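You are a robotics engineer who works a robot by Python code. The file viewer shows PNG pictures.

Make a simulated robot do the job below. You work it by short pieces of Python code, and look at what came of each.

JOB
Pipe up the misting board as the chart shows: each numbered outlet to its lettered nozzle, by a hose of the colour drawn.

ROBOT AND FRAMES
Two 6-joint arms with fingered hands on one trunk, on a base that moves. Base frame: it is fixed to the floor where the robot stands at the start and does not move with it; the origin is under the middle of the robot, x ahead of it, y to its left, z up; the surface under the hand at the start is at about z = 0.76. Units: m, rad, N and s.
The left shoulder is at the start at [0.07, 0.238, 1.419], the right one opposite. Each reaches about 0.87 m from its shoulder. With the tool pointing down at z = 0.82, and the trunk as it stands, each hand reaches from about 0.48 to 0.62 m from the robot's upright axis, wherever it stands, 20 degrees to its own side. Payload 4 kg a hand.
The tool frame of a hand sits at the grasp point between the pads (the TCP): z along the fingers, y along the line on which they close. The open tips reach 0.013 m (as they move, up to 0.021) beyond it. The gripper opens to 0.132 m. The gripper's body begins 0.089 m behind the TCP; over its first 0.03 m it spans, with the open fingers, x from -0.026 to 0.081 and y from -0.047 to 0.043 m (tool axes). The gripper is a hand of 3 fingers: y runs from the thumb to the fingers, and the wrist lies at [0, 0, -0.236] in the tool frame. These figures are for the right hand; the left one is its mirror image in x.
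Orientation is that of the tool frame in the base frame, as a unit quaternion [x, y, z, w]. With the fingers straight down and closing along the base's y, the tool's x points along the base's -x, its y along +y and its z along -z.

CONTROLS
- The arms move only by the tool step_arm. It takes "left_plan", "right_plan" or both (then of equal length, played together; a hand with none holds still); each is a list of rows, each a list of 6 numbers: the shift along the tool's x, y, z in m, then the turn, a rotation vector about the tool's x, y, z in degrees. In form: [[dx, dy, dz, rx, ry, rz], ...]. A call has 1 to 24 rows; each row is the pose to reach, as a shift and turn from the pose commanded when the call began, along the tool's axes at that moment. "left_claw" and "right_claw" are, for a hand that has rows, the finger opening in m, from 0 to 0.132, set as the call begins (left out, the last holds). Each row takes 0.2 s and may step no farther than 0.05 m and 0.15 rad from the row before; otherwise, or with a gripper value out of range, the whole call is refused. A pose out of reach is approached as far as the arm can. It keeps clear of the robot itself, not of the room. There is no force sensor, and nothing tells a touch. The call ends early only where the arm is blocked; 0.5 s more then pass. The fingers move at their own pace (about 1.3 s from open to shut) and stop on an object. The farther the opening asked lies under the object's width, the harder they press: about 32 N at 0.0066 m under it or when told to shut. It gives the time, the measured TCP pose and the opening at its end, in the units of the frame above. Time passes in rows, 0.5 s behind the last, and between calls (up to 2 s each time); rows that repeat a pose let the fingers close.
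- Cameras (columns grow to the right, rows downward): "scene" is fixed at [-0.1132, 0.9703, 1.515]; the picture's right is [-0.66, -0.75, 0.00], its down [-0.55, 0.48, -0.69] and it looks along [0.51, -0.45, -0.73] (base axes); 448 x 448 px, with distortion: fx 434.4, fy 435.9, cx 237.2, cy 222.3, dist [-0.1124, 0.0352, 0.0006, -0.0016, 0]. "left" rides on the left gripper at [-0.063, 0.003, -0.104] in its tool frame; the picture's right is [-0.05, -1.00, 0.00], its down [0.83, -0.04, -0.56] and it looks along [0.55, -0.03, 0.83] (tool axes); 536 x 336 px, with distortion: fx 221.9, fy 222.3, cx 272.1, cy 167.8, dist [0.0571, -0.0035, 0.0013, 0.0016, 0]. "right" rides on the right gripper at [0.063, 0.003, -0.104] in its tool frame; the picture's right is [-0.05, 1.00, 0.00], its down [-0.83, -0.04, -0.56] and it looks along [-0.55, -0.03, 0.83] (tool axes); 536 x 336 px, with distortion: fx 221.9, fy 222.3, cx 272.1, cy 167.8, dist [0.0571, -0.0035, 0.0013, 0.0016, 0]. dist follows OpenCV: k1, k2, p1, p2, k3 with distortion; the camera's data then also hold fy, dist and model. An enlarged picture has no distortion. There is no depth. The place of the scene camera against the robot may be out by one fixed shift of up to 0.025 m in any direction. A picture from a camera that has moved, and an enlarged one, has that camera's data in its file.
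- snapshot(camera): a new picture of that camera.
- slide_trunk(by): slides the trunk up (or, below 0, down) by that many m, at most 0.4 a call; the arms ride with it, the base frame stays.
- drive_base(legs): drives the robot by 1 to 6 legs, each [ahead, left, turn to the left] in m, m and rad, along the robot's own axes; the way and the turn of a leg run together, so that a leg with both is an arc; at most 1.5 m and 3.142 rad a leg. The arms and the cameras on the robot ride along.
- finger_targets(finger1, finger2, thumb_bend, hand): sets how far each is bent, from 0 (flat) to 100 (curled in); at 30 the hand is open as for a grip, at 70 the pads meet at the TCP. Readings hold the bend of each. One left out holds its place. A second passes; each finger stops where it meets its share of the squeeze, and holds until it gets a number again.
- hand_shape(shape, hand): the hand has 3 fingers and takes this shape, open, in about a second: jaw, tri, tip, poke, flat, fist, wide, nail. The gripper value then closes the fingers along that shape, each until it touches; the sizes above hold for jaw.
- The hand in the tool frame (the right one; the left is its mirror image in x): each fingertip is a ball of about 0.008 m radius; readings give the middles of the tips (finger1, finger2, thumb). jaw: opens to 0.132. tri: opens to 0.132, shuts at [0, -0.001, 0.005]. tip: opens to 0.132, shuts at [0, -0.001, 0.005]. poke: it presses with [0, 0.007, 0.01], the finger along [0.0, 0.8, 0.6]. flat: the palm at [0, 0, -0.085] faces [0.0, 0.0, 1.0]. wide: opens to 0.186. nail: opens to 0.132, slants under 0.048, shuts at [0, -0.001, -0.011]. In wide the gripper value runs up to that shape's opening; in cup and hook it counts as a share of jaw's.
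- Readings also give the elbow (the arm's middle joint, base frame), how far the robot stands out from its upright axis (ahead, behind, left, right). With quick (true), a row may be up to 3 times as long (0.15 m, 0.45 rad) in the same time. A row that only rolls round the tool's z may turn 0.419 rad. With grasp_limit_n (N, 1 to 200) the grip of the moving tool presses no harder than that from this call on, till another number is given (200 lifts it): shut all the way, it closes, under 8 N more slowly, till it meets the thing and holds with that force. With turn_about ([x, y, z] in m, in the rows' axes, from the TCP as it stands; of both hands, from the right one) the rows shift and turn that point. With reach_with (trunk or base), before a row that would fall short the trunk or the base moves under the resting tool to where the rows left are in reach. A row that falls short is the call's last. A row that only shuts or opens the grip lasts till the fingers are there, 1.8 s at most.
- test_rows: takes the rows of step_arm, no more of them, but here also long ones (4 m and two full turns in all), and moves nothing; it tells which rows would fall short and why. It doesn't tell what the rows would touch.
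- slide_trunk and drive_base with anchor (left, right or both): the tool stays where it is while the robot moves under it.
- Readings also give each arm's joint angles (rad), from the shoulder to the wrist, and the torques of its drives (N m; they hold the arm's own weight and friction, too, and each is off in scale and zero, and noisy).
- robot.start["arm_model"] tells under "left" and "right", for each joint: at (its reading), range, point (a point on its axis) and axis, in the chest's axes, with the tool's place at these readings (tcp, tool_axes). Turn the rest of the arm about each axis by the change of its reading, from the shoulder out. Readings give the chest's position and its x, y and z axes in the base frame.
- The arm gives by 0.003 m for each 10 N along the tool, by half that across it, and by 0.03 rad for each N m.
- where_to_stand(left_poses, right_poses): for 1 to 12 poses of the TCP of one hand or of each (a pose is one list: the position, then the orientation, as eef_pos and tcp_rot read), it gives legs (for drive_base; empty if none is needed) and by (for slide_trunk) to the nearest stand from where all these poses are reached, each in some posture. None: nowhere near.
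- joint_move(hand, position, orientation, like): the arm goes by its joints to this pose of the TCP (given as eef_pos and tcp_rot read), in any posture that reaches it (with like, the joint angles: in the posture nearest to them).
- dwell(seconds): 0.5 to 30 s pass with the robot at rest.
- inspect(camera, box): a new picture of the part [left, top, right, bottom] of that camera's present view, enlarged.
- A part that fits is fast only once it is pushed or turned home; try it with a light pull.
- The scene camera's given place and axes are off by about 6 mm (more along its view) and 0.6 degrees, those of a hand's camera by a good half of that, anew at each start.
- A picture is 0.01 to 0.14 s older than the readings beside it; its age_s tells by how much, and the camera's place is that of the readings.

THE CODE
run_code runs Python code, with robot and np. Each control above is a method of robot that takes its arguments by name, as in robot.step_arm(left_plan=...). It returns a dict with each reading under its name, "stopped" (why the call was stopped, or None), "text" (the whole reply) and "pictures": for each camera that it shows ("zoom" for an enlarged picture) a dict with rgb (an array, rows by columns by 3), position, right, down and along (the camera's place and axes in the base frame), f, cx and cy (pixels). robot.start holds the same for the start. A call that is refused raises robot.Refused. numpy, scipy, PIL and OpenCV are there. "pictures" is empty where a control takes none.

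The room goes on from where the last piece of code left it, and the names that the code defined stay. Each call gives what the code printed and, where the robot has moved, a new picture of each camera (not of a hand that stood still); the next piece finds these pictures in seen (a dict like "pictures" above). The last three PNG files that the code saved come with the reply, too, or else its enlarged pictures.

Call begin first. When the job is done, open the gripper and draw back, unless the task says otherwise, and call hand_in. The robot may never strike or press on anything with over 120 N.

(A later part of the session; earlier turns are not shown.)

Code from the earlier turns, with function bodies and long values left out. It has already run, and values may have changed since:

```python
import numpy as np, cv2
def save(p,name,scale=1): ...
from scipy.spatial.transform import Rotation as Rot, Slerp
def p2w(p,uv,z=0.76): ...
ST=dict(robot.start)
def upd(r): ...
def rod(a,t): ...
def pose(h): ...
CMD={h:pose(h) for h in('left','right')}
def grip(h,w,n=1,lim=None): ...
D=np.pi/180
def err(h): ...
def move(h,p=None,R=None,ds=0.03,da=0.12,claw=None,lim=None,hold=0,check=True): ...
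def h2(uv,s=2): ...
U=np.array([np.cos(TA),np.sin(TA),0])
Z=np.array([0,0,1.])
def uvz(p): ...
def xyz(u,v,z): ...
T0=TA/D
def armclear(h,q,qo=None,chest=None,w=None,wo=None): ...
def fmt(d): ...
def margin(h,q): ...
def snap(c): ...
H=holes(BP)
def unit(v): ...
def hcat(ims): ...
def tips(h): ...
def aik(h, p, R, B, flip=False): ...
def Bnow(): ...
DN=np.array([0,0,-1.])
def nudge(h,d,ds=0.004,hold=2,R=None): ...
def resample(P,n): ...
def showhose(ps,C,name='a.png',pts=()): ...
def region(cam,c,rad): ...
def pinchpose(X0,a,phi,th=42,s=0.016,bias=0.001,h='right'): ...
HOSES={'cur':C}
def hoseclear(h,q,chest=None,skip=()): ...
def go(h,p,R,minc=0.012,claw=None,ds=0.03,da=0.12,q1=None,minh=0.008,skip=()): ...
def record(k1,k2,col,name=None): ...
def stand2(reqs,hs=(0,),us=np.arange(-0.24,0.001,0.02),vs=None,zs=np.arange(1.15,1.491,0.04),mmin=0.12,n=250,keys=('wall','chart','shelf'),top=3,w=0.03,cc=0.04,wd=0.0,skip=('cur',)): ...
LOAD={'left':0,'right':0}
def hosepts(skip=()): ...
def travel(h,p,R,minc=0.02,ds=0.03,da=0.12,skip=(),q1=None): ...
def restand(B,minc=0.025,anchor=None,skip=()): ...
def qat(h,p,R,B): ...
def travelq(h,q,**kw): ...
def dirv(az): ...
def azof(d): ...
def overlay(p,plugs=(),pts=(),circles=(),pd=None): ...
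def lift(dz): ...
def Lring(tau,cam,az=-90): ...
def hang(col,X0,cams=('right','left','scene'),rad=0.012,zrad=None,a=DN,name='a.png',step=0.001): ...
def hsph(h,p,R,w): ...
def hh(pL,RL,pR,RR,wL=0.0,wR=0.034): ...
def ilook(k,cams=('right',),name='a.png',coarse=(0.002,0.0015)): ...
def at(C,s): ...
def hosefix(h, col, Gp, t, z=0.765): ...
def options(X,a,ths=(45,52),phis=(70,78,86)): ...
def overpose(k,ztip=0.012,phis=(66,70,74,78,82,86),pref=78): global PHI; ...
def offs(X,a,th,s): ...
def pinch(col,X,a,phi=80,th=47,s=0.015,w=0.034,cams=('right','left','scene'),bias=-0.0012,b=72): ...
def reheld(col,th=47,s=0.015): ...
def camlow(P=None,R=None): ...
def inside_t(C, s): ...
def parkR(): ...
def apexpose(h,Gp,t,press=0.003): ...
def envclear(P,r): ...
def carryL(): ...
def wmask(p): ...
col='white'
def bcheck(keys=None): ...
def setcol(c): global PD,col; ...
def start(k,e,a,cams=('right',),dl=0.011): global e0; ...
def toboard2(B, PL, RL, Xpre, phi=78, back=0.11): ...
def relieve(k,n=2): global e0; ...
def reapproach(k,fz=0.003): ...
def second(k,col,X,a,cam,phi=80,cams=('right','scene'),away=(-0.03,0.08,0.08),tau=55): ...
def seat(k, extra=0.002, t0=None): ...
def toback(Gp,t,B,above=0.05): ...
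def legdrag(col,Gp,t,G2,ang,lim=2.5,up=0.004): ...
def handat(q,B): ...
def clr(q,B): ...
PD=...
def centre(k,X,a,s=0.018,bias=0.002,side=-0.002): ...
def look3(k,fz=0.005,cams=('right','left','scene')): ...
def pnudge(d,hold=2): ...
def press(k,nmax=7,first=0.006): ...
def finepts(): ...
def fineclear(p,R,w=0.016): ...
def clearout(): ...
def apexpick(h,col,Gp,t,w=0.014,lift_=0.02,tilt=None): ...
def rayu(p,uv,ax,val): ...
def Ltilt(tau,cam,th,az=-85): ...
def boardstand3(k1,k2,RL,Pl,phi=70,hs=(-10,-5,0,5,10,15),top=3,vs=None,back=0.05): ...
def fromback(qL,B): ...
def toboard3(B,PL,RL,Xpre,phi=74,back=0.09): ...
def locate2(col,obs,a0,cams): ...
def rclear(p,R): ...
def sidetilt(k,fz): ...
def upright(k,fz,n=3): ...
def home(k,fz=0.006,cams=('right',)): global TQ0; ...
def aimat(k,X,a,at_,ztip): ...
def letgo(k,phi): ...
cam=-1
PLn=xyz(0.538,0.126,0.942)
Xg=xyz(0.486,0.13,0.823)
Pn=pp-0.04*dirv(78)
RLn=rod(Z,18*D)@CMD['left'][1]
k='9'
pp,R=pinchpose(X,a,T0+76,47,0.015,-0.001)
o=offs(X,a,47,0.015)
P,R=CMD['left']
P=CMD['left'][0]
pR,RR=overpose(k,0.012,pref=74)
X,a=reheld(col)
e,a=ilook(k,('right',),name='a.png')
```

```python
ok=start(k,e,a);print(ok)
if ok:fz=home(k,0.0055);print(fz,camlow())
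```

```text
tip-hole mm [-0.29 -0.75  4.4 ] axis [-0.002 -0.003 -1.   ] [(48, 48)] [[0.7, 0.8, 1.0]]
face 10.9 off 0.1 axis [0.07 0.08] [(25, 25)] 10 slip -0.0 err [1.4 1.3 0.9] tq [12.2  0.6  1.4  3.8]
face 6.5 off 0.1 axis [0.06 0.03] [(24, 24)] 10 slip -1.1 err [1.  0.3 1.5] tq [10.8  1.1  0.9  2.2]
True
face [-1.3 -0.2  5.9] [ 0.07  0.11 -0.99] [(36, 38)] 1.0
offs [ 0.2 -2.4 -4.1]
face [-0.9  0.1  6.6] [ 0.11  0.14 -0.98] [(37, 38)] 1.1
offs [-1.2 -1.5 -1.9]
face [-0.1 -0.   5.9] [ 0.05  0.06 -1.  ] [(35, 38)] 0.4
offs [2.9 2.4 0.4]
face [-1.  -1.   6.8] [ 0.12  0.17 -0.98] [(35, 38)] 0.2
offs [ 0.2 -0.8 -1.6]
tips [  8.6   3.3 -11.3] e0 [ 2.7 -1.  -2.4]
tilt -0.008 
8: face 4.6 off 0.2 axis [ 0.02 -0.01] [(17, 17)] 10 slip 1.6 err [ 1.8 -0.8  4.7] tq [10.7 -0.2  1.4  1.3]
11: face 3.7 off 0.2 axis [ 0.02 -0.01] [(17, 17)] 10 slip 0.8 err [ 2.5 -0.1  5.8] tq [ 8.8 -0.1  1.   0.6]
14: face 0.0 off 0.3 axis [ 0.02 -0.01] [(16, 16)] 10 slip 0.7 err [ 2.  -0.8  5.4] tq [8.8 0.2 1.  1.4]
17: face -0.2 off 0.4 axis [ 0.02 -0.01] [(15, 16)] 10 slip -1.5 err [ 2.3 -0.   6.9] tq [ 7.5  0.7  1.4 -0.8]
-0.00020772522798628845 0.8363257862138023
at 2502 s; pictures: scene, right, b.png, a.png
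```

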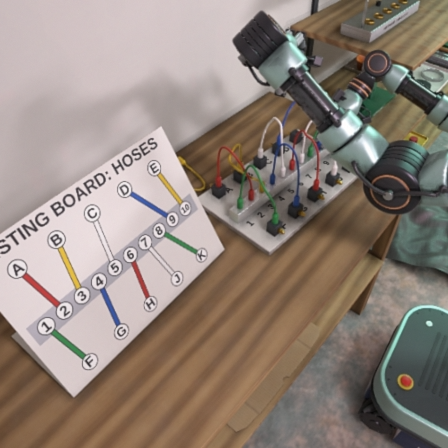

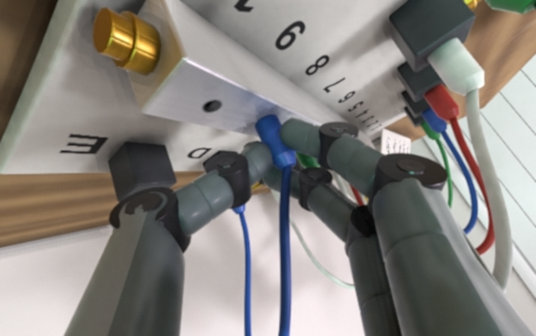

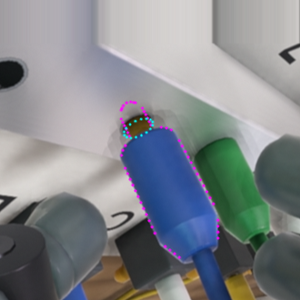

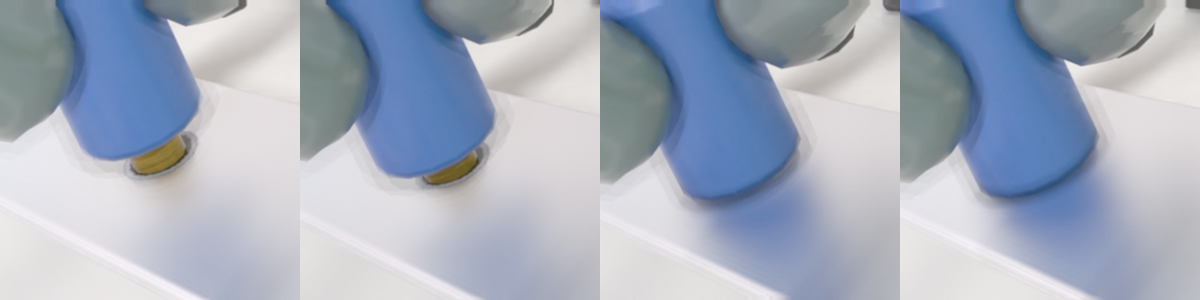

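```python
fs=seat(k,extra=0.002)
if len(fs)==3 and fs[2]<0.0012:
    letgo(k,80);P,R=CMD['right'];Pn=P+xyz(0,-0.025,0.03);print(rclear(Pn,R));move('right',Pn,R,ds=0.02,hold=2)
    USED=[('1','F'),('2','A'),('3','B'),('4','G'),('5','C'),('6','H'),('7','J'),('8','K'),('9','D')]
    record('9','D','blue',name='c.png');print(np.round([uvz(c_) for c_ in HOSES['9D'][::2]],3))
```

```text
pressed face -0.2 off 0.5 axis [ 0.01 -0.  ] [(16, 16)] 10 slip -1.8 err [ 2.3 -0.1  8.8] tq [ 6.8  0.6  1.  -1.8]
pull 15.9 face -0.2 off 0.5 axis [ 0.02 -0.01] [(16, 17)] 10 slip -0.8 err [ 3.2 -0.6 -2. ] tq [14.4 -1.5  1.3  4.6]
again face -0.3 off 0.4 axis [ 0.01 -0.  ] [(14, 14)] 10 slip -1.9 err [ 2.5 -0.2  7.5] tq [ 6.8  0.9  1.2 -1.5]
[0.044, 0.034]
free face -0.1 off 0.2 axis [0.01 0.  ] [(36, 38)] 10 slip 16.4 err [ 0.8  1.5 -1.3] tq [14.   1.5  1.1  4.7]
({'shelf': 0.031}, 0.29)
arch top [0.5268 0.138  0.9333] 118.3
[[0.477 0.121 0.836]
 [0.478 0.124 0.866]
 [0.486 0.127 0.895]
 [0.501 0.13  0.921]
 [0.527 0.138 0.933]
 [0.55  0.151 0.921]
 [0.561 0.161 0.895]
 [0.565 0.167 0.865]
 [0.569 0.172 0.836]]
at 2515 s; pictures: scene, right, b.png, a.png, c.png
```

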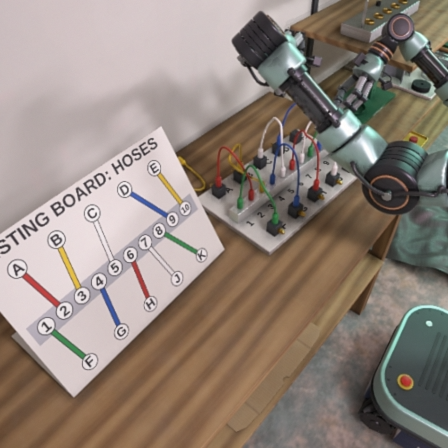

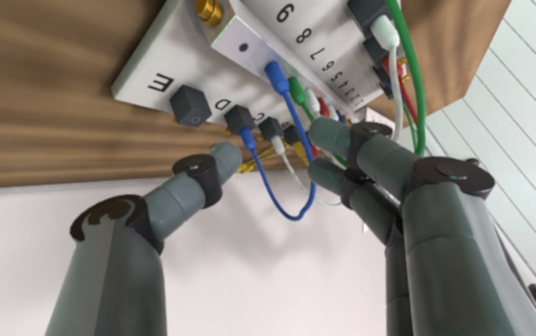

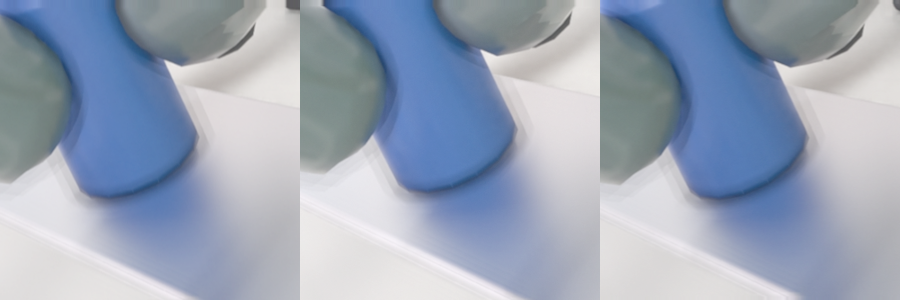

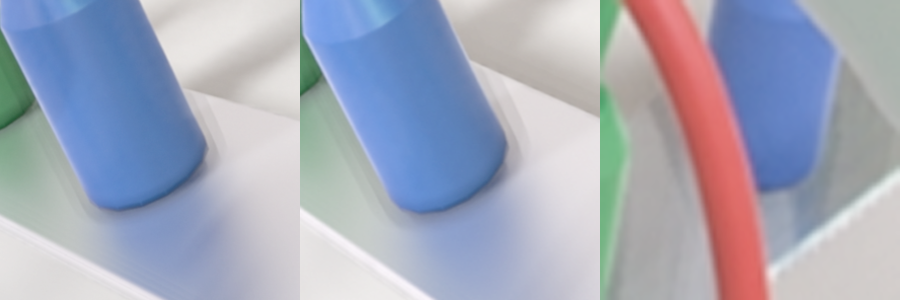

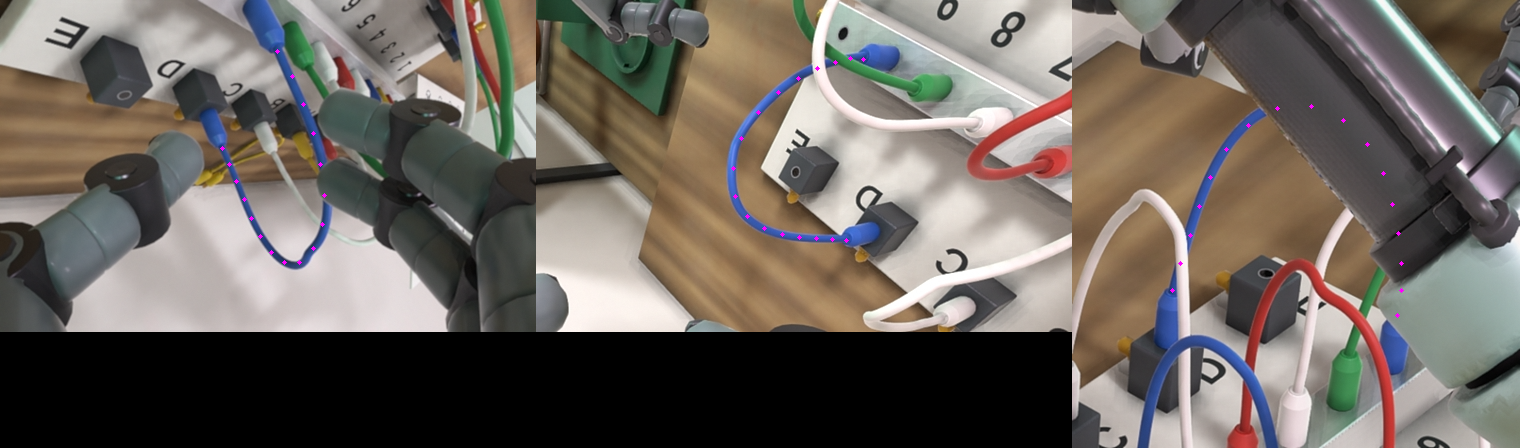

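```python
restand(np.r_[Bnow()[:3],1.24],minc=0.005);parkR();restand([-0.2,0.2,5,Bnow()[3]],minc=0.005);restand(np.r_[Bnow()[:3],1.47],minc=0.01);carryL()
bcheck();setcol('yellow')
zl=region('left',xyz(0.7,0.41,0.77),0.1);zr=region('right',xyz(0.7,0.41,0.77),0.1)
save(hcat([z['rgb'] for z in(zl,zr) if z is not None]),'a.png',1.4)
```

```text
trunk [-0.1515, 0.0864, 1.2413] None
base [-0.1986  0.1969  4.9353] None
trunk [-0.2211, 0.167, 1.4691] None
{'10': [-0.2, 0.1], 'E': [-0.1, 0.0]}
at 2530 s; pictures: scene, right, left, s.png, a.png
```

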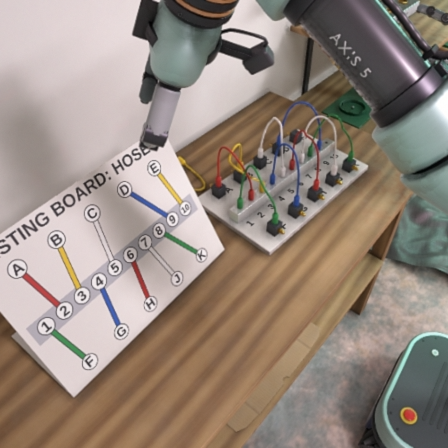

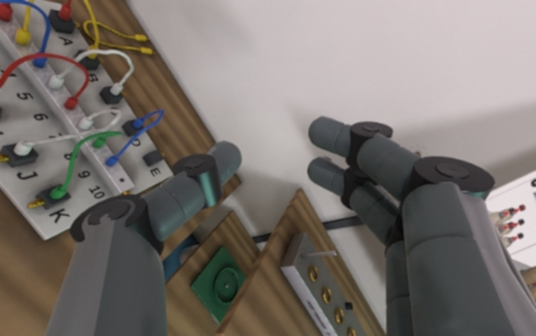

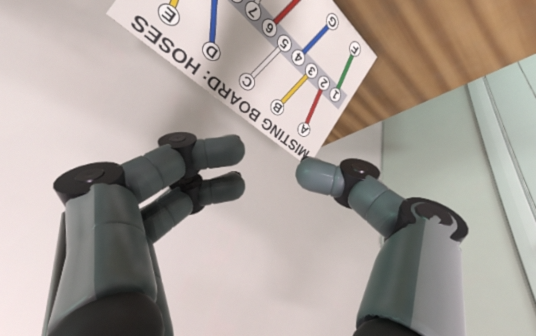

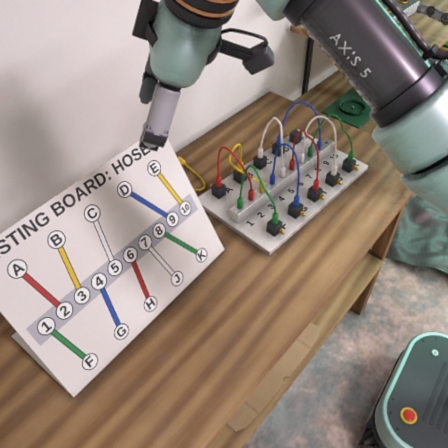

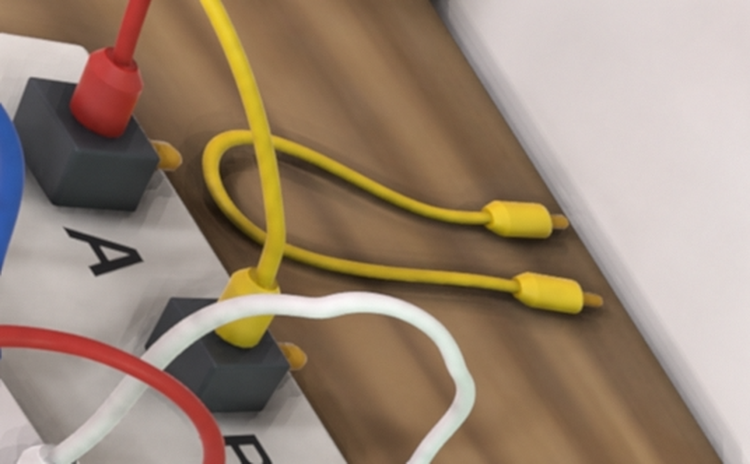

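```python
px=[h2(q,1.4) for q in[(488,217),(440,215),(400,200),(360,180),(320,159),(280,143),(245,137),(222,143),(211,162),(216,190),(238,219),(268,242),(310,259),(360,270),(420,277),(470,281),(517,286)]]
CY=resample(np.array([p2w(zr,uv,0.7645) for uv in px]),49);L_=np.linalg.norm(np.diff(CY,axis=0),axis=1).sum();print(L_,np.round([uvz(c)[:2] for c in CY[::3]],3).tolist())
def handenv(p,R,w=0.016):
    P,r=hsph('left',p,R,w);e=envclear(P,r);Q=hosepts(());return {k_:round(e[k_],3) for k_ in('wall','chart')},'fine',round(fineclear(p,R),3),'hose',round(float((np.linalg.norm(P[:,None]-Q[None],axis=2)-r[:,None]).min()),3)
for s_ in(0.05,0.065,0.08,L_/2-0.014,L_/2-0.007,L_/2,L_/2+0.007,L_/2+0.014,0.16,0.175,0.19):
    Gp,t=inside_t(CY,s_);print(round(s_,3),np.round(uvz(Gp)[:2],3),round(azof(t)),handenv(*apexpose('left',Gp,t)))
save(overlay(snap('scene'),pts=list(CY[::4])),'b.png',2)
```

```text
0.2552248117050674 [[0.747, 0.395], [0.731, 0.396], [0.716, 0.399], [0.702, 0.407], [0.689, 0.416], [0.675, 0.423], [0.659, 0.426], [0.645, 0.42], [0.636, 0.407], [0.635, 0.391], [0.645, 0.38], [0.66, 0.374], [0.675, 0.37], [0.691, 0.368], [0.707, 0.366], [0.723, 0.365], [0.739, 0.363]]
0.05 [0.7   0.408] -34 ({'wall': 0.033, 'chart': 0.072}, 'fine', 0.047, 'hose', 0.076)
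0.065 [0.688 0.417] 147 ({'wall': 0.054, 'chart': 0.058}, 'fine', 0.022, 'hose', 0.05)
0.08 [0.674 0.423] 161 ({'wall': 0.068, 'chart': 0.046}, 'fine', 0.018, 'hose', 0.031)
0.114 [0.644 0.419] -138 ({'wall': 0.098, 'chart': 0.036}, 'fine', 0.028, 'hose', 0.006)
0.121 [0.639 0.414] -125 ({'wall': 0.103, 'chart': 0.039}, 'fine', 0.014, 'hose', 0.02)
0.128 [0.636 0.407] -111 ({'wall': 0.106, 'chart': 0.044}, 'fine', -0.002, 'hose', 0.012)
0.135 [0.634 0.401] -95 ({'wall': 0.108, 'chart': 0.05}, 'fine', -0.007, 'hose', 0.003)
0.142 [0.635 0.394] -76 ({'wall': 0.107, 'chart': 0.057}, 'fine', -0.006, 'hose', 0.009)
0.16 [0.646 0.379] -32 ({'wall': 0.086, 'chart': 0.073}, 'fine', 0.001, 'hose', 0.021)
0.175 [0.66  0.374] -16 ({'wall': 0.067, 'chart': 0.083}, 'fine', 0.019, 'hose', 0.037)
0.19 [0.674 0.37 ] -9 ({'wall': 0.051, 'chart': 0.091}, 'fine', 0.038, 'hose', 0.051)
at 2530 s; pictures: b.png
```

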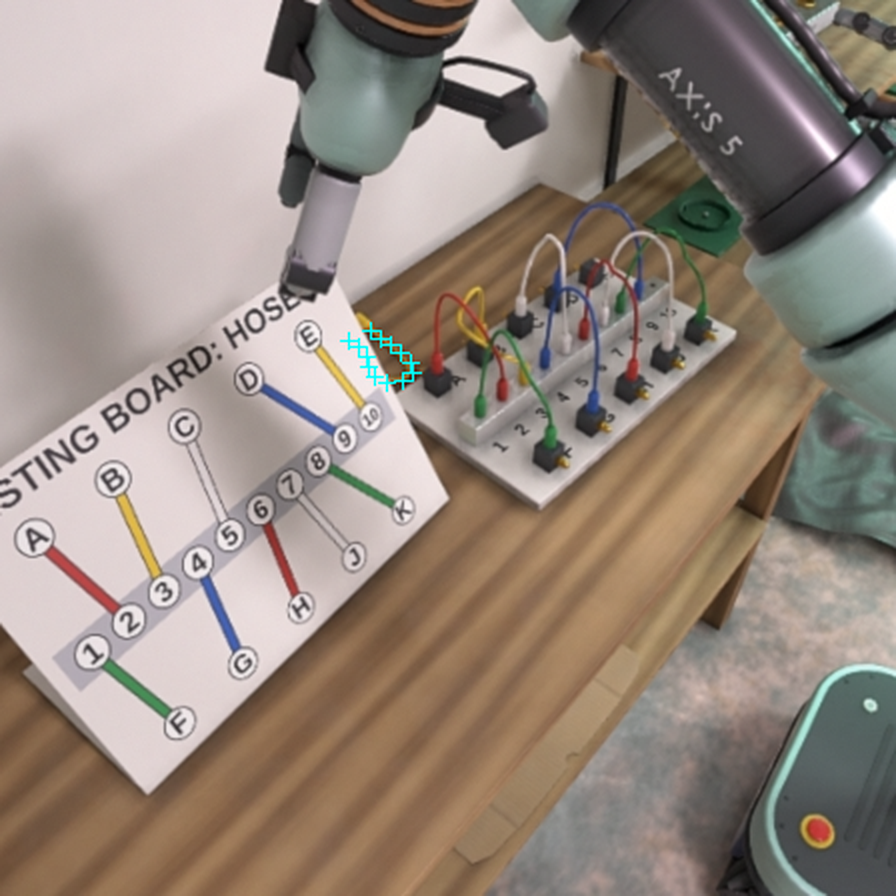

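```python
Gp,t=inside_t(CY,0.117);pp,R=apexpose('left',Gp,t);print(np.round(uvz(Gp),3),azof(t),handenv(pp,R))
o=stand2([('left',pp,R,False),('left',pp+[0,0,0.06],R,False)],hs=(-70,-60,-50,-40,-30,-20,-10,0),us=np.arange(-0.16,0.0,0.02),vs=np.arange(0.1,0.5,0.02),zs=np.arange(1.18,1.37,0.03),top=8,cc=0.05,w=0.014)
for x in o:print(np.round(x[0],2),x[1],x[2],np.round(x[3],1))
for phi in(62,70,76):boardstand3('E','10',Ltilt(36,1,4),xyz(0.535,0.085,0.945),phi,hs=(0,5,10,15),top=2,back=0.035)
```

```text
[0.641 0.416 0.764] -130.17223668800585 ({'wall': 0.101, 'chart': 0.037}, 'fine', 0.02, 'hose', 0.015)
[ -0.1   0.2 -50.    1.3] 0.26 {'wall': 0.104, 'chart': 0.037, 'shelf': 0.494, 'hose': 0.015, 'arm': 0.039} [ 0.   1.   0.8  1.1 -1.2 -0.5]
[ -0.1    0.26 -50.     1.3 ] 0.37 {'wall': 0.104, 'chart': 0.029, 'shelf': 0.523, 'hose': 0.015, 'arm': 0.029} [ 0.1  0.9  0.9  1.  -1.3 -0.4]
[ -0.1    0.18 -50.     1.3 ] 0.24 {'wall': 0.104, 'chart': 0.037, 'shelf': 0.477, 'hose': 0.015, 'arm': 0.04} [ 0.   1.   0.8  1.2 -1.2 -0.6]
[ -0.12   0.28 -50.     1.27] 0.36 {'wall': 0.104, 'chart': 0.027, 'shelf': 0.523, 'hose': 0.014, 'arm': 0.027} [ 0.2  0.9  0.9  0.9 -1.3 -0.4]
[ -0.1    0.28 -50.     1.3 ] 0.38 {'wall': 0.104, 'chart': 0.027, 'shelf': 0.523, 'hose': 0.015, 'arm': 0.027} [ 0.1  0.9  0.9  0.9 -1.3 -0.4]
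[ -0.08   0.26 -60.     1.36] 0.25 {'wall': 0.104, 'chart': 0.036, 'shelf': 0.503, 'hose': 0.015, 'arm': 0.036} [-0.2  1.   0.8  1.3 -1.  -0.4]
[ -0.1    0.26 -40.     1.27] 0.36 {'wall': 0.104, 'chart': 0.03, 'shelf': 0.522, 'hose': 0.015, 'arm': 0.025} [ 0.4  0.7  0.9  0.7 -1.4 -0.4]
[ -0.1    0.28 -40.     1.27] 0.36 {'wall': 0.104, 'chart': 0.028, 'shelf': 0.522, 'hose': 0.015, 'arm': 0.025} [ 0.4  0.7  0.9  0.6 -1.4 -0.4]
62 [-0.14  0.12  0.    1.15] 0.22 {'wall': 0.2, 'chart': 0.262, 'shelf': 0.043, 'hose': 0.005, 'arm': 0.043}
62 [-0.16  0.12  0.    1.19] 0.21 {'wall': 0.2, 'chart': 0.262, 'shelf': 0.043, 'hose': 0.005, 'arm': 0.049}
70 [-0.14  0.12  0.    1.19] 0.23 {'wall': 0.2, 'chart': 0.262, 'shelf': 0.034, 'hose': 0.005, 'arm': 0.041}
70 [-0.14  0.1   0.    1.19] 0.22 {'wall': 0.2, 'chart': 0.262, 'shelf': 0.034, 'hose': 0.005, 'arm': 0.039}
76 [-0.14  0.14  0.    1.15] 0.2 {'wall': 0.197, 'chart': 0.262, 'shelf': 0.03, 'hose': 0.005, 'arm': 0.032}
76 [-0.12  0.1   0.    1.19] 0.18 {'wall': 0.197, 'chart': 0.262, 'shelf': 0.03, 'hose': 0.005, 'arm': 0.03}
at 2530 s; pictures: none, as the robot has not moved
```

```python
B=np.array([-0.10,0.22,-50,1.30]);grip('left',0.014,n=1,lim=5)
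restand([-0.17,0.22,-30,1.47],minc=0.02);restand(np.r_[B[:3],1.47],minc=0.02);B[:3]=Bnow()[:3]
travelq('left',qat('left',pp+[0,0,0.09],R,B),ds=0.04,da=0.13)
restand(B,minc=0.008);move('left',pp+[0,0,0.06],R,ds=0.01,hold=3)
q=region('left',Gp,0.06);showhose([q],CY,'a.png',pts=[Gp]);save(region('scene',xyz(0.61,0.42,0.9),0.16),'b.png',1.5)
```

```text
base [ -0.1678   0.2191 -30.3016] None
base [ -0.1043   0.2221 -49.954 ] None
trunk [-0.13, 0.2043, 1.2993] None
at 2544 s; pictures: scene, right, left, a.png, b.png
```

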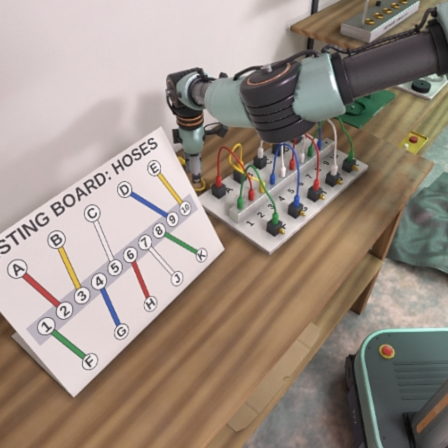

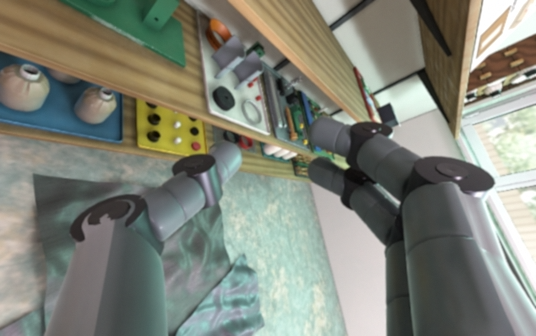

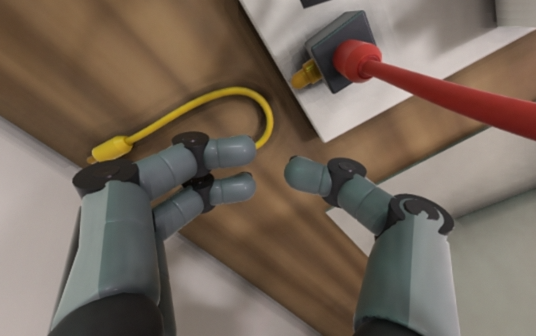

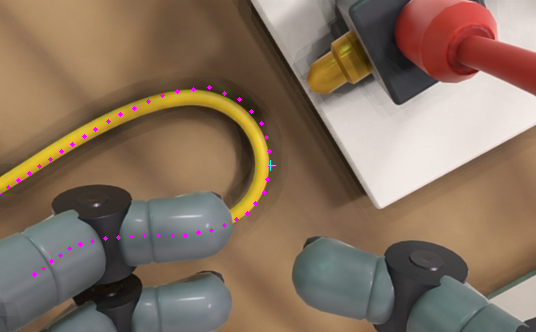

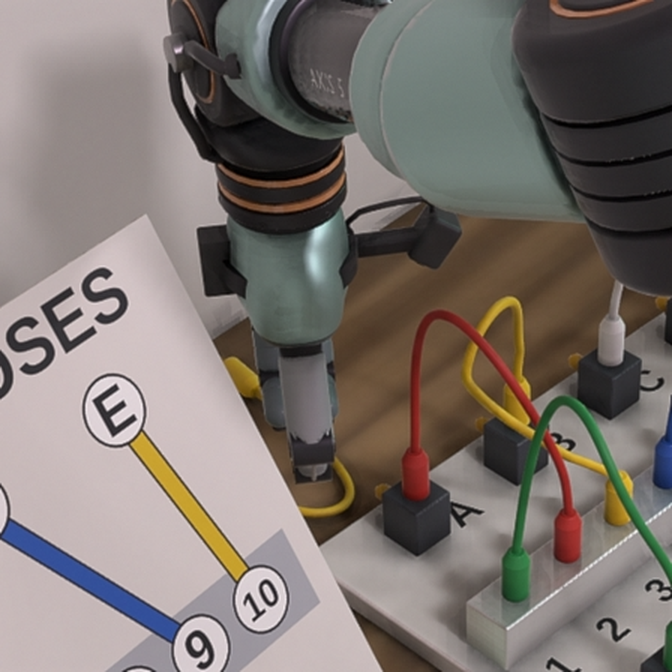

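```python
Gp=Gp+0.002*np.cross(Z,t)+0.002*t;t=rod(Z,2*D)@t;print(handenv(*apexpose('left',Gp,t)))
apexpick('left','yellow',Gp,t,w=0.014,lift_=0.03);bcheck(['10','E'])
```

```text
({'wall': 0.101, 'chart': 0.04}, 'fine', 0.017, 'hose', 0.02)
STOPPED None (array([0.0006, 0.0012, 0.0137]), array([ 0.9505,  0.4177, -0.2256])) t: 2547.4
left_eef_pos: [0.5765, 0.5016, 0.7682]
left_tcp_rot: [0.866, 0.499, 0.001, -0.009]
left_width: 0.0126
left_shape: nail
left_bend: [71.0, 71.0, 56.0]
left_fingertips: [[-0.0126, 0.0158, -0.011], [0.0117, 0.0156, -0.0115], [0.0002, -0.0156, -0.0117]]
left_joint angles: [0.066, 0.969, 0.0, 0.836, 1.042, -1.246, -0.417]
left_joint torques: [0.21, 8.37, 0.55, 1.06, 0.45, 0.78, 0.22]
left_elbow: [0.2847, 0.5004, 1.121]
right_eef_pos: [0.1117, -0.3033, 1.0419]
right_tcp_rot: [0.777, 0.189, 0.439, 0.41]
right_width: 0.0341
right_shape: jaw
right_bend: [60.0, 59.0, 60.0]
right_fingertips: [[0.0125, 0.0253, 0.0053], [-0.0111, 0.0252, 0.0052], [0.0006, -0.0257, 0.0042]]
right_joint angles: [-0.295, 0.208, 0.0, 2.356, 0.295, -0.757, 0.515]
right_joint torques: [4.33, 3.92, 1.39, 4.78, 0.36, 0.51, -0.01]
right_elbow: [-0.3301, -0.0279, 0.9909]
left joints allow a turn about the tool's z of: [2.443, -3.316]
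trunk travel left (down, up): [-0.745, 0.195]
robot x, y, heading: [-0.1352, 0.2047, -0.727]
stands out: [0.545, 0.255, 0.745, 0.363]
chest position: [-0.1345, 0.2026, 1.2997]
chest axes: [[0.7456, -0.6664, 0.0004], [0.6664, 0.7456, 0.0019], [-0.0016, -0.0011, 1.0]]
Traceback (most recent call last):
  File "code364", line 7, in apexpick
    if dz>0.0007:nudge(h,[0,0,-min(0.002,dz+0.0005)],hold=2)
                 ~~~~~^^^^^^^^^^^^^^^^^^^^^^^^^^^^^^^^^^^^^^
  File "code56", line 3, in nudge
    def nudge(h,d,ds=0.004,hold=2,R=None): return move(h,CMD[h][0]+np.array(d,float),R,ds=ds,hold=hold,check=False)
                                                  ~~~~^^^^^^^^^^^^^^^^^^^^^^^^^^^^^^^^^^^^^^^^^^^^^^^^^^^^^^^^^^^^^
  File "code6", line 51, in move
    return run(h,path+[path[-1]]*hold,claw,lim)
  File "code23", line 16, in run
    print('STOPPED',r['stopped'],e,r['text'][:1500]);CMD[h]=pose(h);raise RuntimeError('stopped')
                                                                    ^^^^^^^^^^^^^^^^^^^^^^^^^^^^^
RuntimeError: stopped
at 2547 s; pictures: scene, right, left, 5710_zoom.png
```

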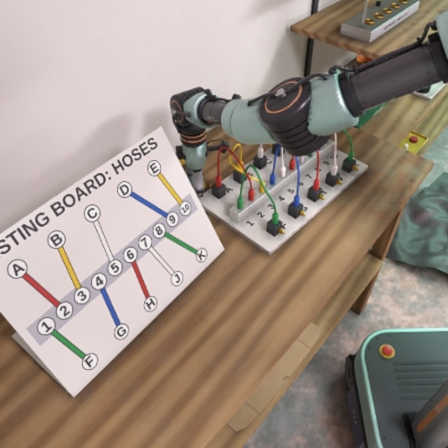

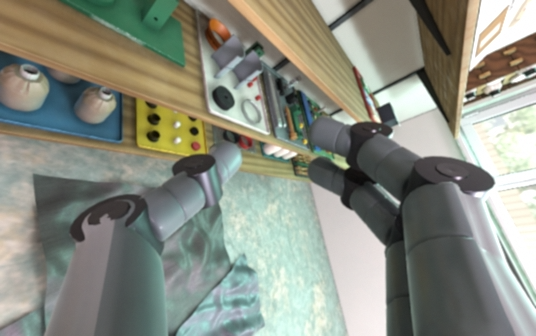

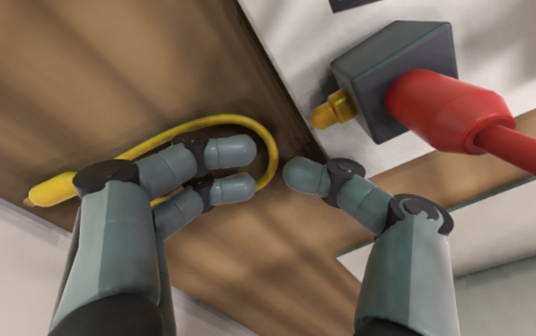

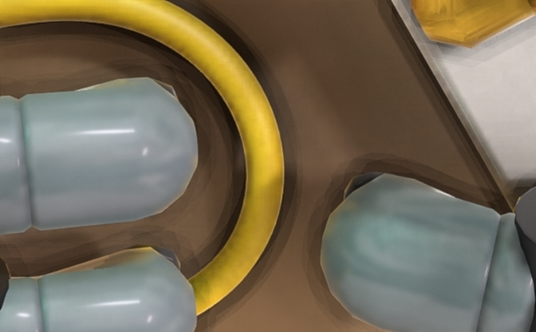

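```python
Rcmd=apexpose('left',Gp,t)[1];print(Rot.from_matrix(pose('left')[1]@Rcmd.T).as_rotvec()/D)
CMD['left']=(pose('left')[0]-np.array([0.0006,0.0012,0.0137]),Rcmd)
r=upd(robot.step_arm(left_plan=[list(Rcmd.T@np.array([0,0,0.011*i]))+[0,0,0] for i in(1,2,3,3,3)]));CMD['left']=(CMD['left'][0]+[0,0,0.033],Rcmd)
print(np.round(uvz(err('left')[0])*1000,1),uvz(pose('left')[0]));l1=snap('left')
save(hcat([region('scene',xyz(0.61,0.42,0.8),0.07)['rgb'],l1['rgb']]),'a.png',1.2)
print(np.round(uvz(hsph('left',*pose('left'),0.014)[0][[2,5,8,13]].T.copy().T[0]),3))
```

```text
[ 0.9505  0.4177 -0.2256]
[0.7 2.3 0.4] [0.6428 0.4143 0.7879]
[0.663 0.383 0.814]
at 2549 s; pictures: scene, left, a.png
```

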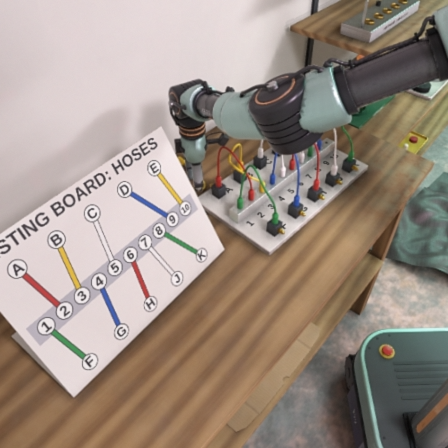

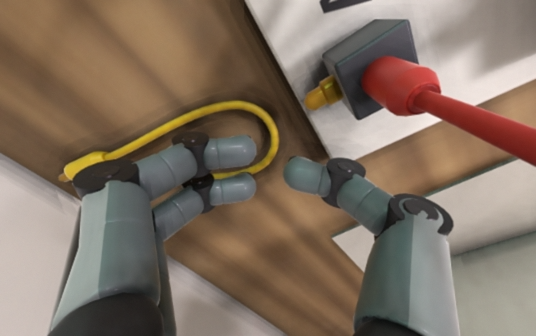

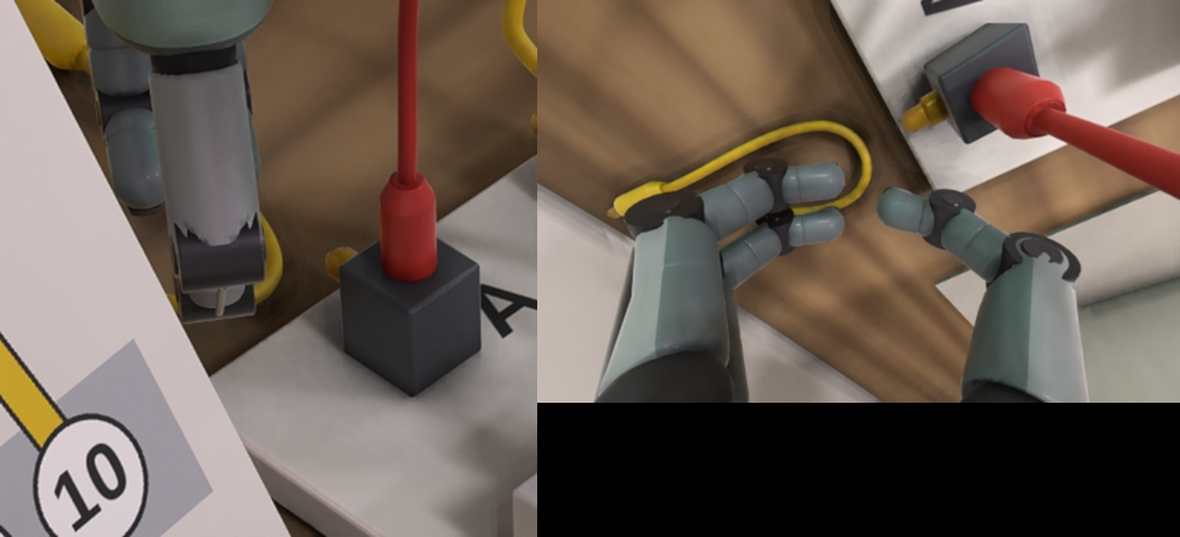

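```python
nudge('left',xyz(0.012,-0.01,0.07),ds=0.015,hold=0)
Gd,td=at(CY,0.178);print(np.round(uvz(Gd),3),azof(td),handenv(*apexpose('left',Gd,td)))
G2=xyz(0.68,0.30,0.7645);t2=rod(Z,-65*D)@td
for g_,t_ in((Gd,td),(G2,t2)):
    pp,R=apexpose('left',g_,t_);q=qat('left',pp,R,Bnow());print(np.round(q,2),round(margin('left',q),2),fmt(armclear('left',q)),round(hoseclear('left',q),3),handenv(pp,R))
pp,R=apexpose('left',Gd,td);go('left',pp+[0,0,0.1],R,minc=0.005,minh=0.005);move('left',pp+[0,0,0.05],R,ds=0.015,hold=3)
q=region('left',Gd,0.06);showhose([q],CY,'a.png',pts=[Gd])
```

```text
[0.662 0.373 0.764] -14.900744875261882 ({'wall': 0.064, 'chart': 0.084}, 'fine', 0.023, 'hose', 0.04)
[ 0.36  0.85  0.59  0.83 -1.25  1.46] 0.37 {'table': -0.008, 'board': 0.019, 'wall': 0.059, 'shelf': 0.48, 'chart': 0.076, 'other': 0.497} 0.039 ({'wall': 0.064, 'chart': 0.084}, 'fine', 0.023, 'hose', 0.04)
Traceback (most recent call last):
  File "code418", line 5, in <module>
    pp,R=apexpose('left',g_,t_);q=qat('left',pp,R,Bnow());print(np.round(q,2),round(margin('left',q),2),fmt(armclear('left',q)),round(hoseclear('left',q),3),handenv(pp,R))
                                  ~~~^^^^^^^^^^^^^^^^^^^^
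  File "code90", line 4, in qat
    if m[0]<0.02: raise RuntimeError(f'out of reach {q[0]} {m[0]:.2f}')
                  ^^^^^^^^^^^^^^^^^^^^^^^^^^^^^^^^^^^^^^^^^^^^^^^^^^^^^
RuntimeError: out of reach [ 0.6402  0.7203  0.3695  0.5991 -1.2171  0.333 ] -0.04
at 2550 s; pictures: scene, left
```

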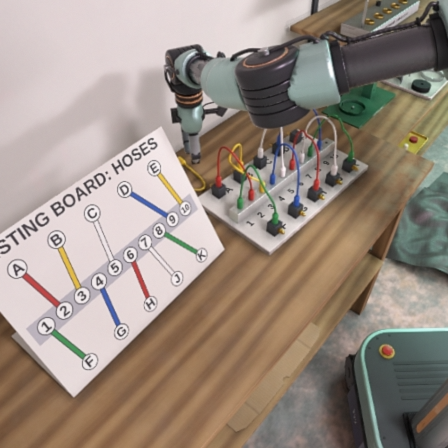

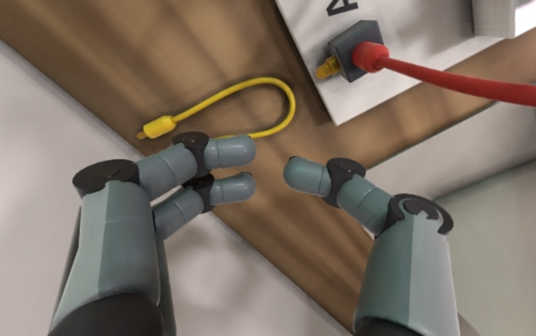

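```python
G2=xyz(0.678,0.305,0.7645);G3=xyz(0.695,0.335,0.7645);t3=dirv(-170)
rq=[('left',*apexpose('left',g_,t_),False) for g_,t_ in((Gd,td),(G2,t2),(G3,t3))]
o=stand2(rq,hs=(-70,-65,-60,-55,-50),us=np.arange(-0.12,0.0,0.01),vs=np.arange(0.12,0.32,0.02),zs=np.arange(1.24,1.37,0.02),top=6,cc=0.045,w=0.014)
for x in o:print(np.round(x[0],2),x[1],x[2],np.round(x[3],1))
```

```text
[ -0.08   0.3  -60.     1.28] 0.33 {'wall': 0.05, 'chart': 0.049, 'shelf': 0.403, 'hose': 0.033, 'arm': 0.047} [-0.2  1.1  1.1  1.2 -1.2  1.9]
[ -0.08   0.28 -60.     1.28] 0.32 {'wall': 0.05, 'chart': 0.052, 'shelf': 0.403, 'hose': 0.033, 'arm': 0.05} [-0.3  1.1  1.1  1.3 -1.1  1.8]
[ -0.09   0.3  -60.     1.26] 0.31 {'wall': 0.05, 'chart': 0.049, 'shelf': 0.403, 'hose': 0.033, 'arm': 0.045} [-0.2  1.1  1.1  1.3 -1.2  1.9]
[ -0.08   0.26 -55.     1.26] 0.36 {'wall': 0.05, 'chart': 0.051, 'shelf': 0.402, 'hose': 0.033, 'arm': 0.041} [-0.1  1.1  1.1  1.2 -1.2  1.8]
[ -0.08   0.24 -55.     1.26] 0.32 {'wall': 0.05, 'chart': 0.054, 'shelf': 0.402, 'hose': 0.033, 'arm': 0.044} [-0.2  1.1  1.1  1.3 -1.2  1.8]
[ -0.08   0.28 -55.     1.26] 0.35 {'wall': 0.05, 'chart': 0.049, 'shelf': 0.402, 'hose': 0.033, 'arm': 0.039} [-0.1  1.   1.1  1.1 -1.3  1.8]
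at 2550 s; pictures: none, as the robot has not moved
```

```python
B=np.array([-0.082,0.27,-57,1.28]);restand(np.r_[Bnow()[:3],1.47],minc=0.01);restand(np.r_[B[:3],1.47],minc=0.015);B[:3]=Bnow()[:3]
pp,R=apexpose('left',Gd,td);travelq('left',qat('left',pp+[0,0,0.08],R,B),ds=0.04,da=0.13)
restand(B,minc=0.008);move('left',pp+[0,0,0.05],R,ds=0.01,hold=3)
q=region('left',Gd,0.06);showhose([q],CY,'a.png',pts=[Gd]);bcheck(['10','E'])
```

```text
trunk [-0.1297, 0.2037, 1.4688] None
base [ -0.0798   0.2711 -57.2306] None
Traceback (most recent call last):
  File "code420", line 2, in <module>
    pp,R=apexpose('left',Gd,td);travelq('left',qat('left',pp+[0,0,0.08],R,B),ds=0.04,da=0.13)
                                               ~~~^^^^^^^^^^^^^^^^^^^^^^^^^^
  File "code90", line 4, in qat
    if m[0]<0.02: raise RuntimeError(f'out of reach {q[0]} {m[0]:.2f}')
                  ^^^^^^^^^^^^^^^^^^^^^^^^^^^^^^^^^^^^^^^^^^^^^^^^^^^^^
RuntimeError: out of reach [-0.7011  1.5708  1.2805  1.8079 -0.9045  1.937 ] -9.00
at 2555 s; pictures: scene, right, left
```

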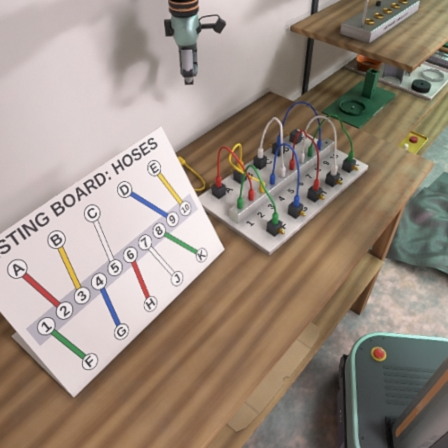

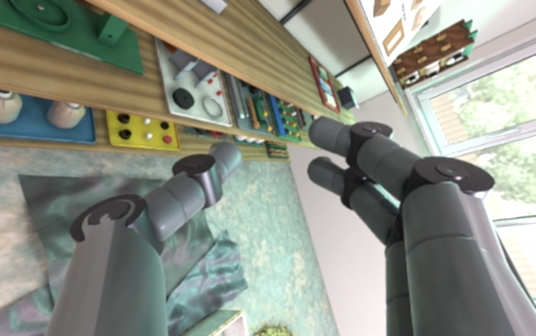

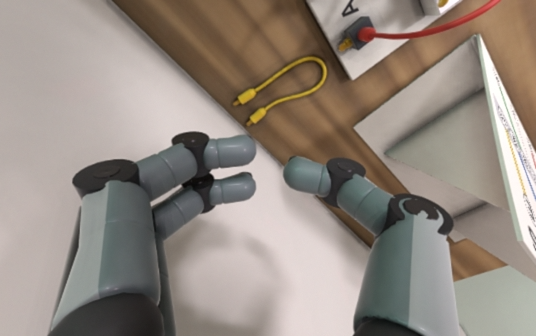

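```python
B[3]=1.29;qh=qat('left',pp+[0,0,0.018],R,B);print(np.round(qh,2));travelq('left',qh,ds=0.04,da=0.13)
restand(np.r_[B[:3],1.32],minc=0.008);move('left',pp+[0,0,0.048],R,ds=0.01,hold=3)
q=region('left',Gd,0.06);showhose([q],CY,'a.png',pts=[Gd]);bcheck(['10','E'])
```

```text
[-0.16  1.08  1.05  1.21 -1.19  1.81]
trunk [-0.1155, 0.254, 1.3193] None
{'10': [-0.2, 0.1], 'E': [-0.1, 0.0]}
at 2563 s; pictures: scene, right, left, a.png, s.png
```

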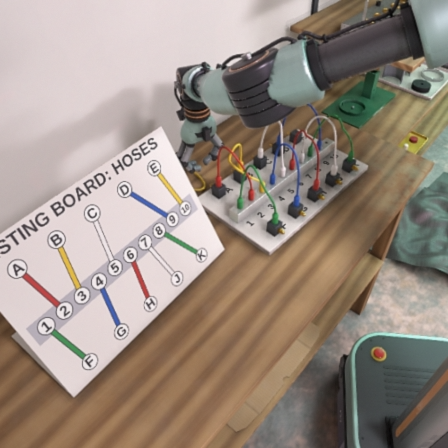

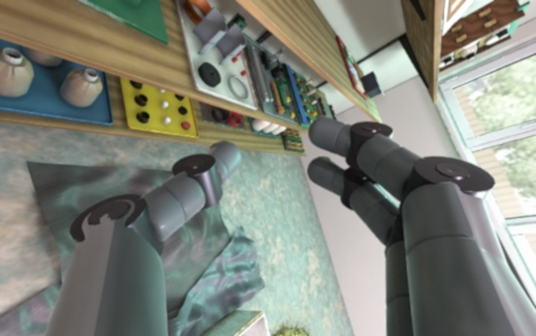

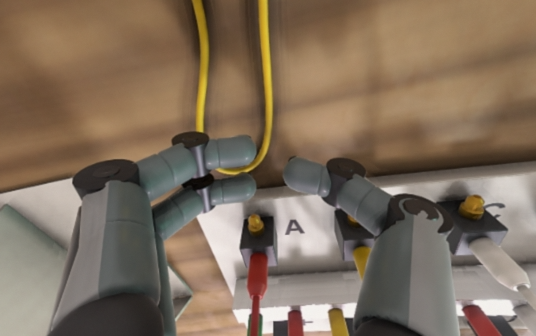

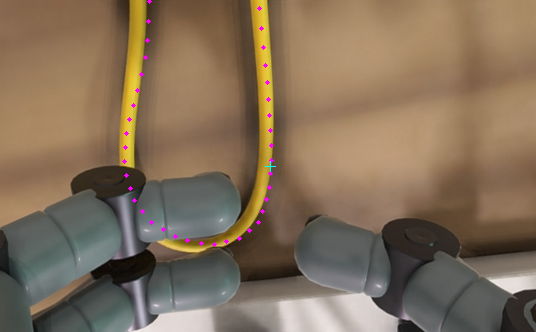

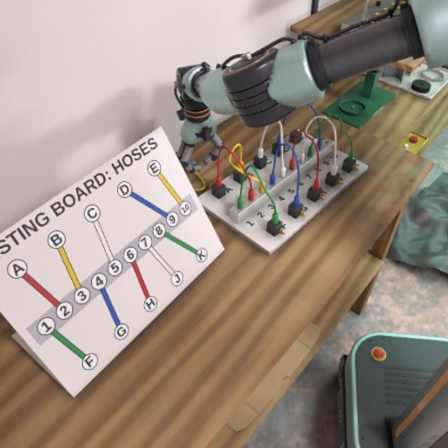

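```python
lift(-0.03)
def legdrag(col,Gp,t,G2,ang,lim=2.5,up=0.005):
    h='left';p,R=apexpose(h,Gp,t);move(h,p+[0,0,0.014],R,ds=0.012,hold=3,claw=0.014)
    Gf=hosefix(h,col,Gp,t);e=Gf-(tips(h)[:2].mean(0)+tips(h)[2])/2;e[2]=0;nudge(h,e+[0,0,-0.014],ds=0.004);print(np.round(err(h)[0]*1000,1),tips(h)[:,2])
    grip(h,0.0,n=3,lim=lim);print(np.round(np.array(ST[h+'_fingertips'])[:,1:].ravel()*1000,1));nudge(h,[0,0,up],ds=0.004);z1=snap(h)
    P=CMD[h][0];d=G2-Gp;d[2]=0
    move(h,P+d*0.6+0.012*U,rod(Z,0.3*ang*D)@R,ds=0.006,da=0.05);move(h,P+d,rod(Z,ang*D)@R,ds=0.006,da=0.05,hold=2);z2=snap(h)
    nudge(h,[0,0,-up+0.002],ds=0.004,hold=0);grip(h,0.016,n=3,lim=5);nudge(h,[0,0,0.016],ds=0.008,hold=0);lift(0.05);save(hcat([z1['rgb'],z2['rgb']]),'a.png')
legdrag('yellow',Gd,td,xyz(0.68,0.305,0.7645),-65)
zs_=region('scene',xyz(0.7,0.3,0.77),0.1);save(zs_,'b.png',2)
```

```text
[ 1.1 -0.6  0.5] [0.768  0.7685 0.7687]
[  5.7  -8.2   5.5  -8.4 -10.3 -11.3]
at 2581 s; pictures: scene, right, left, a.png, b.png
```

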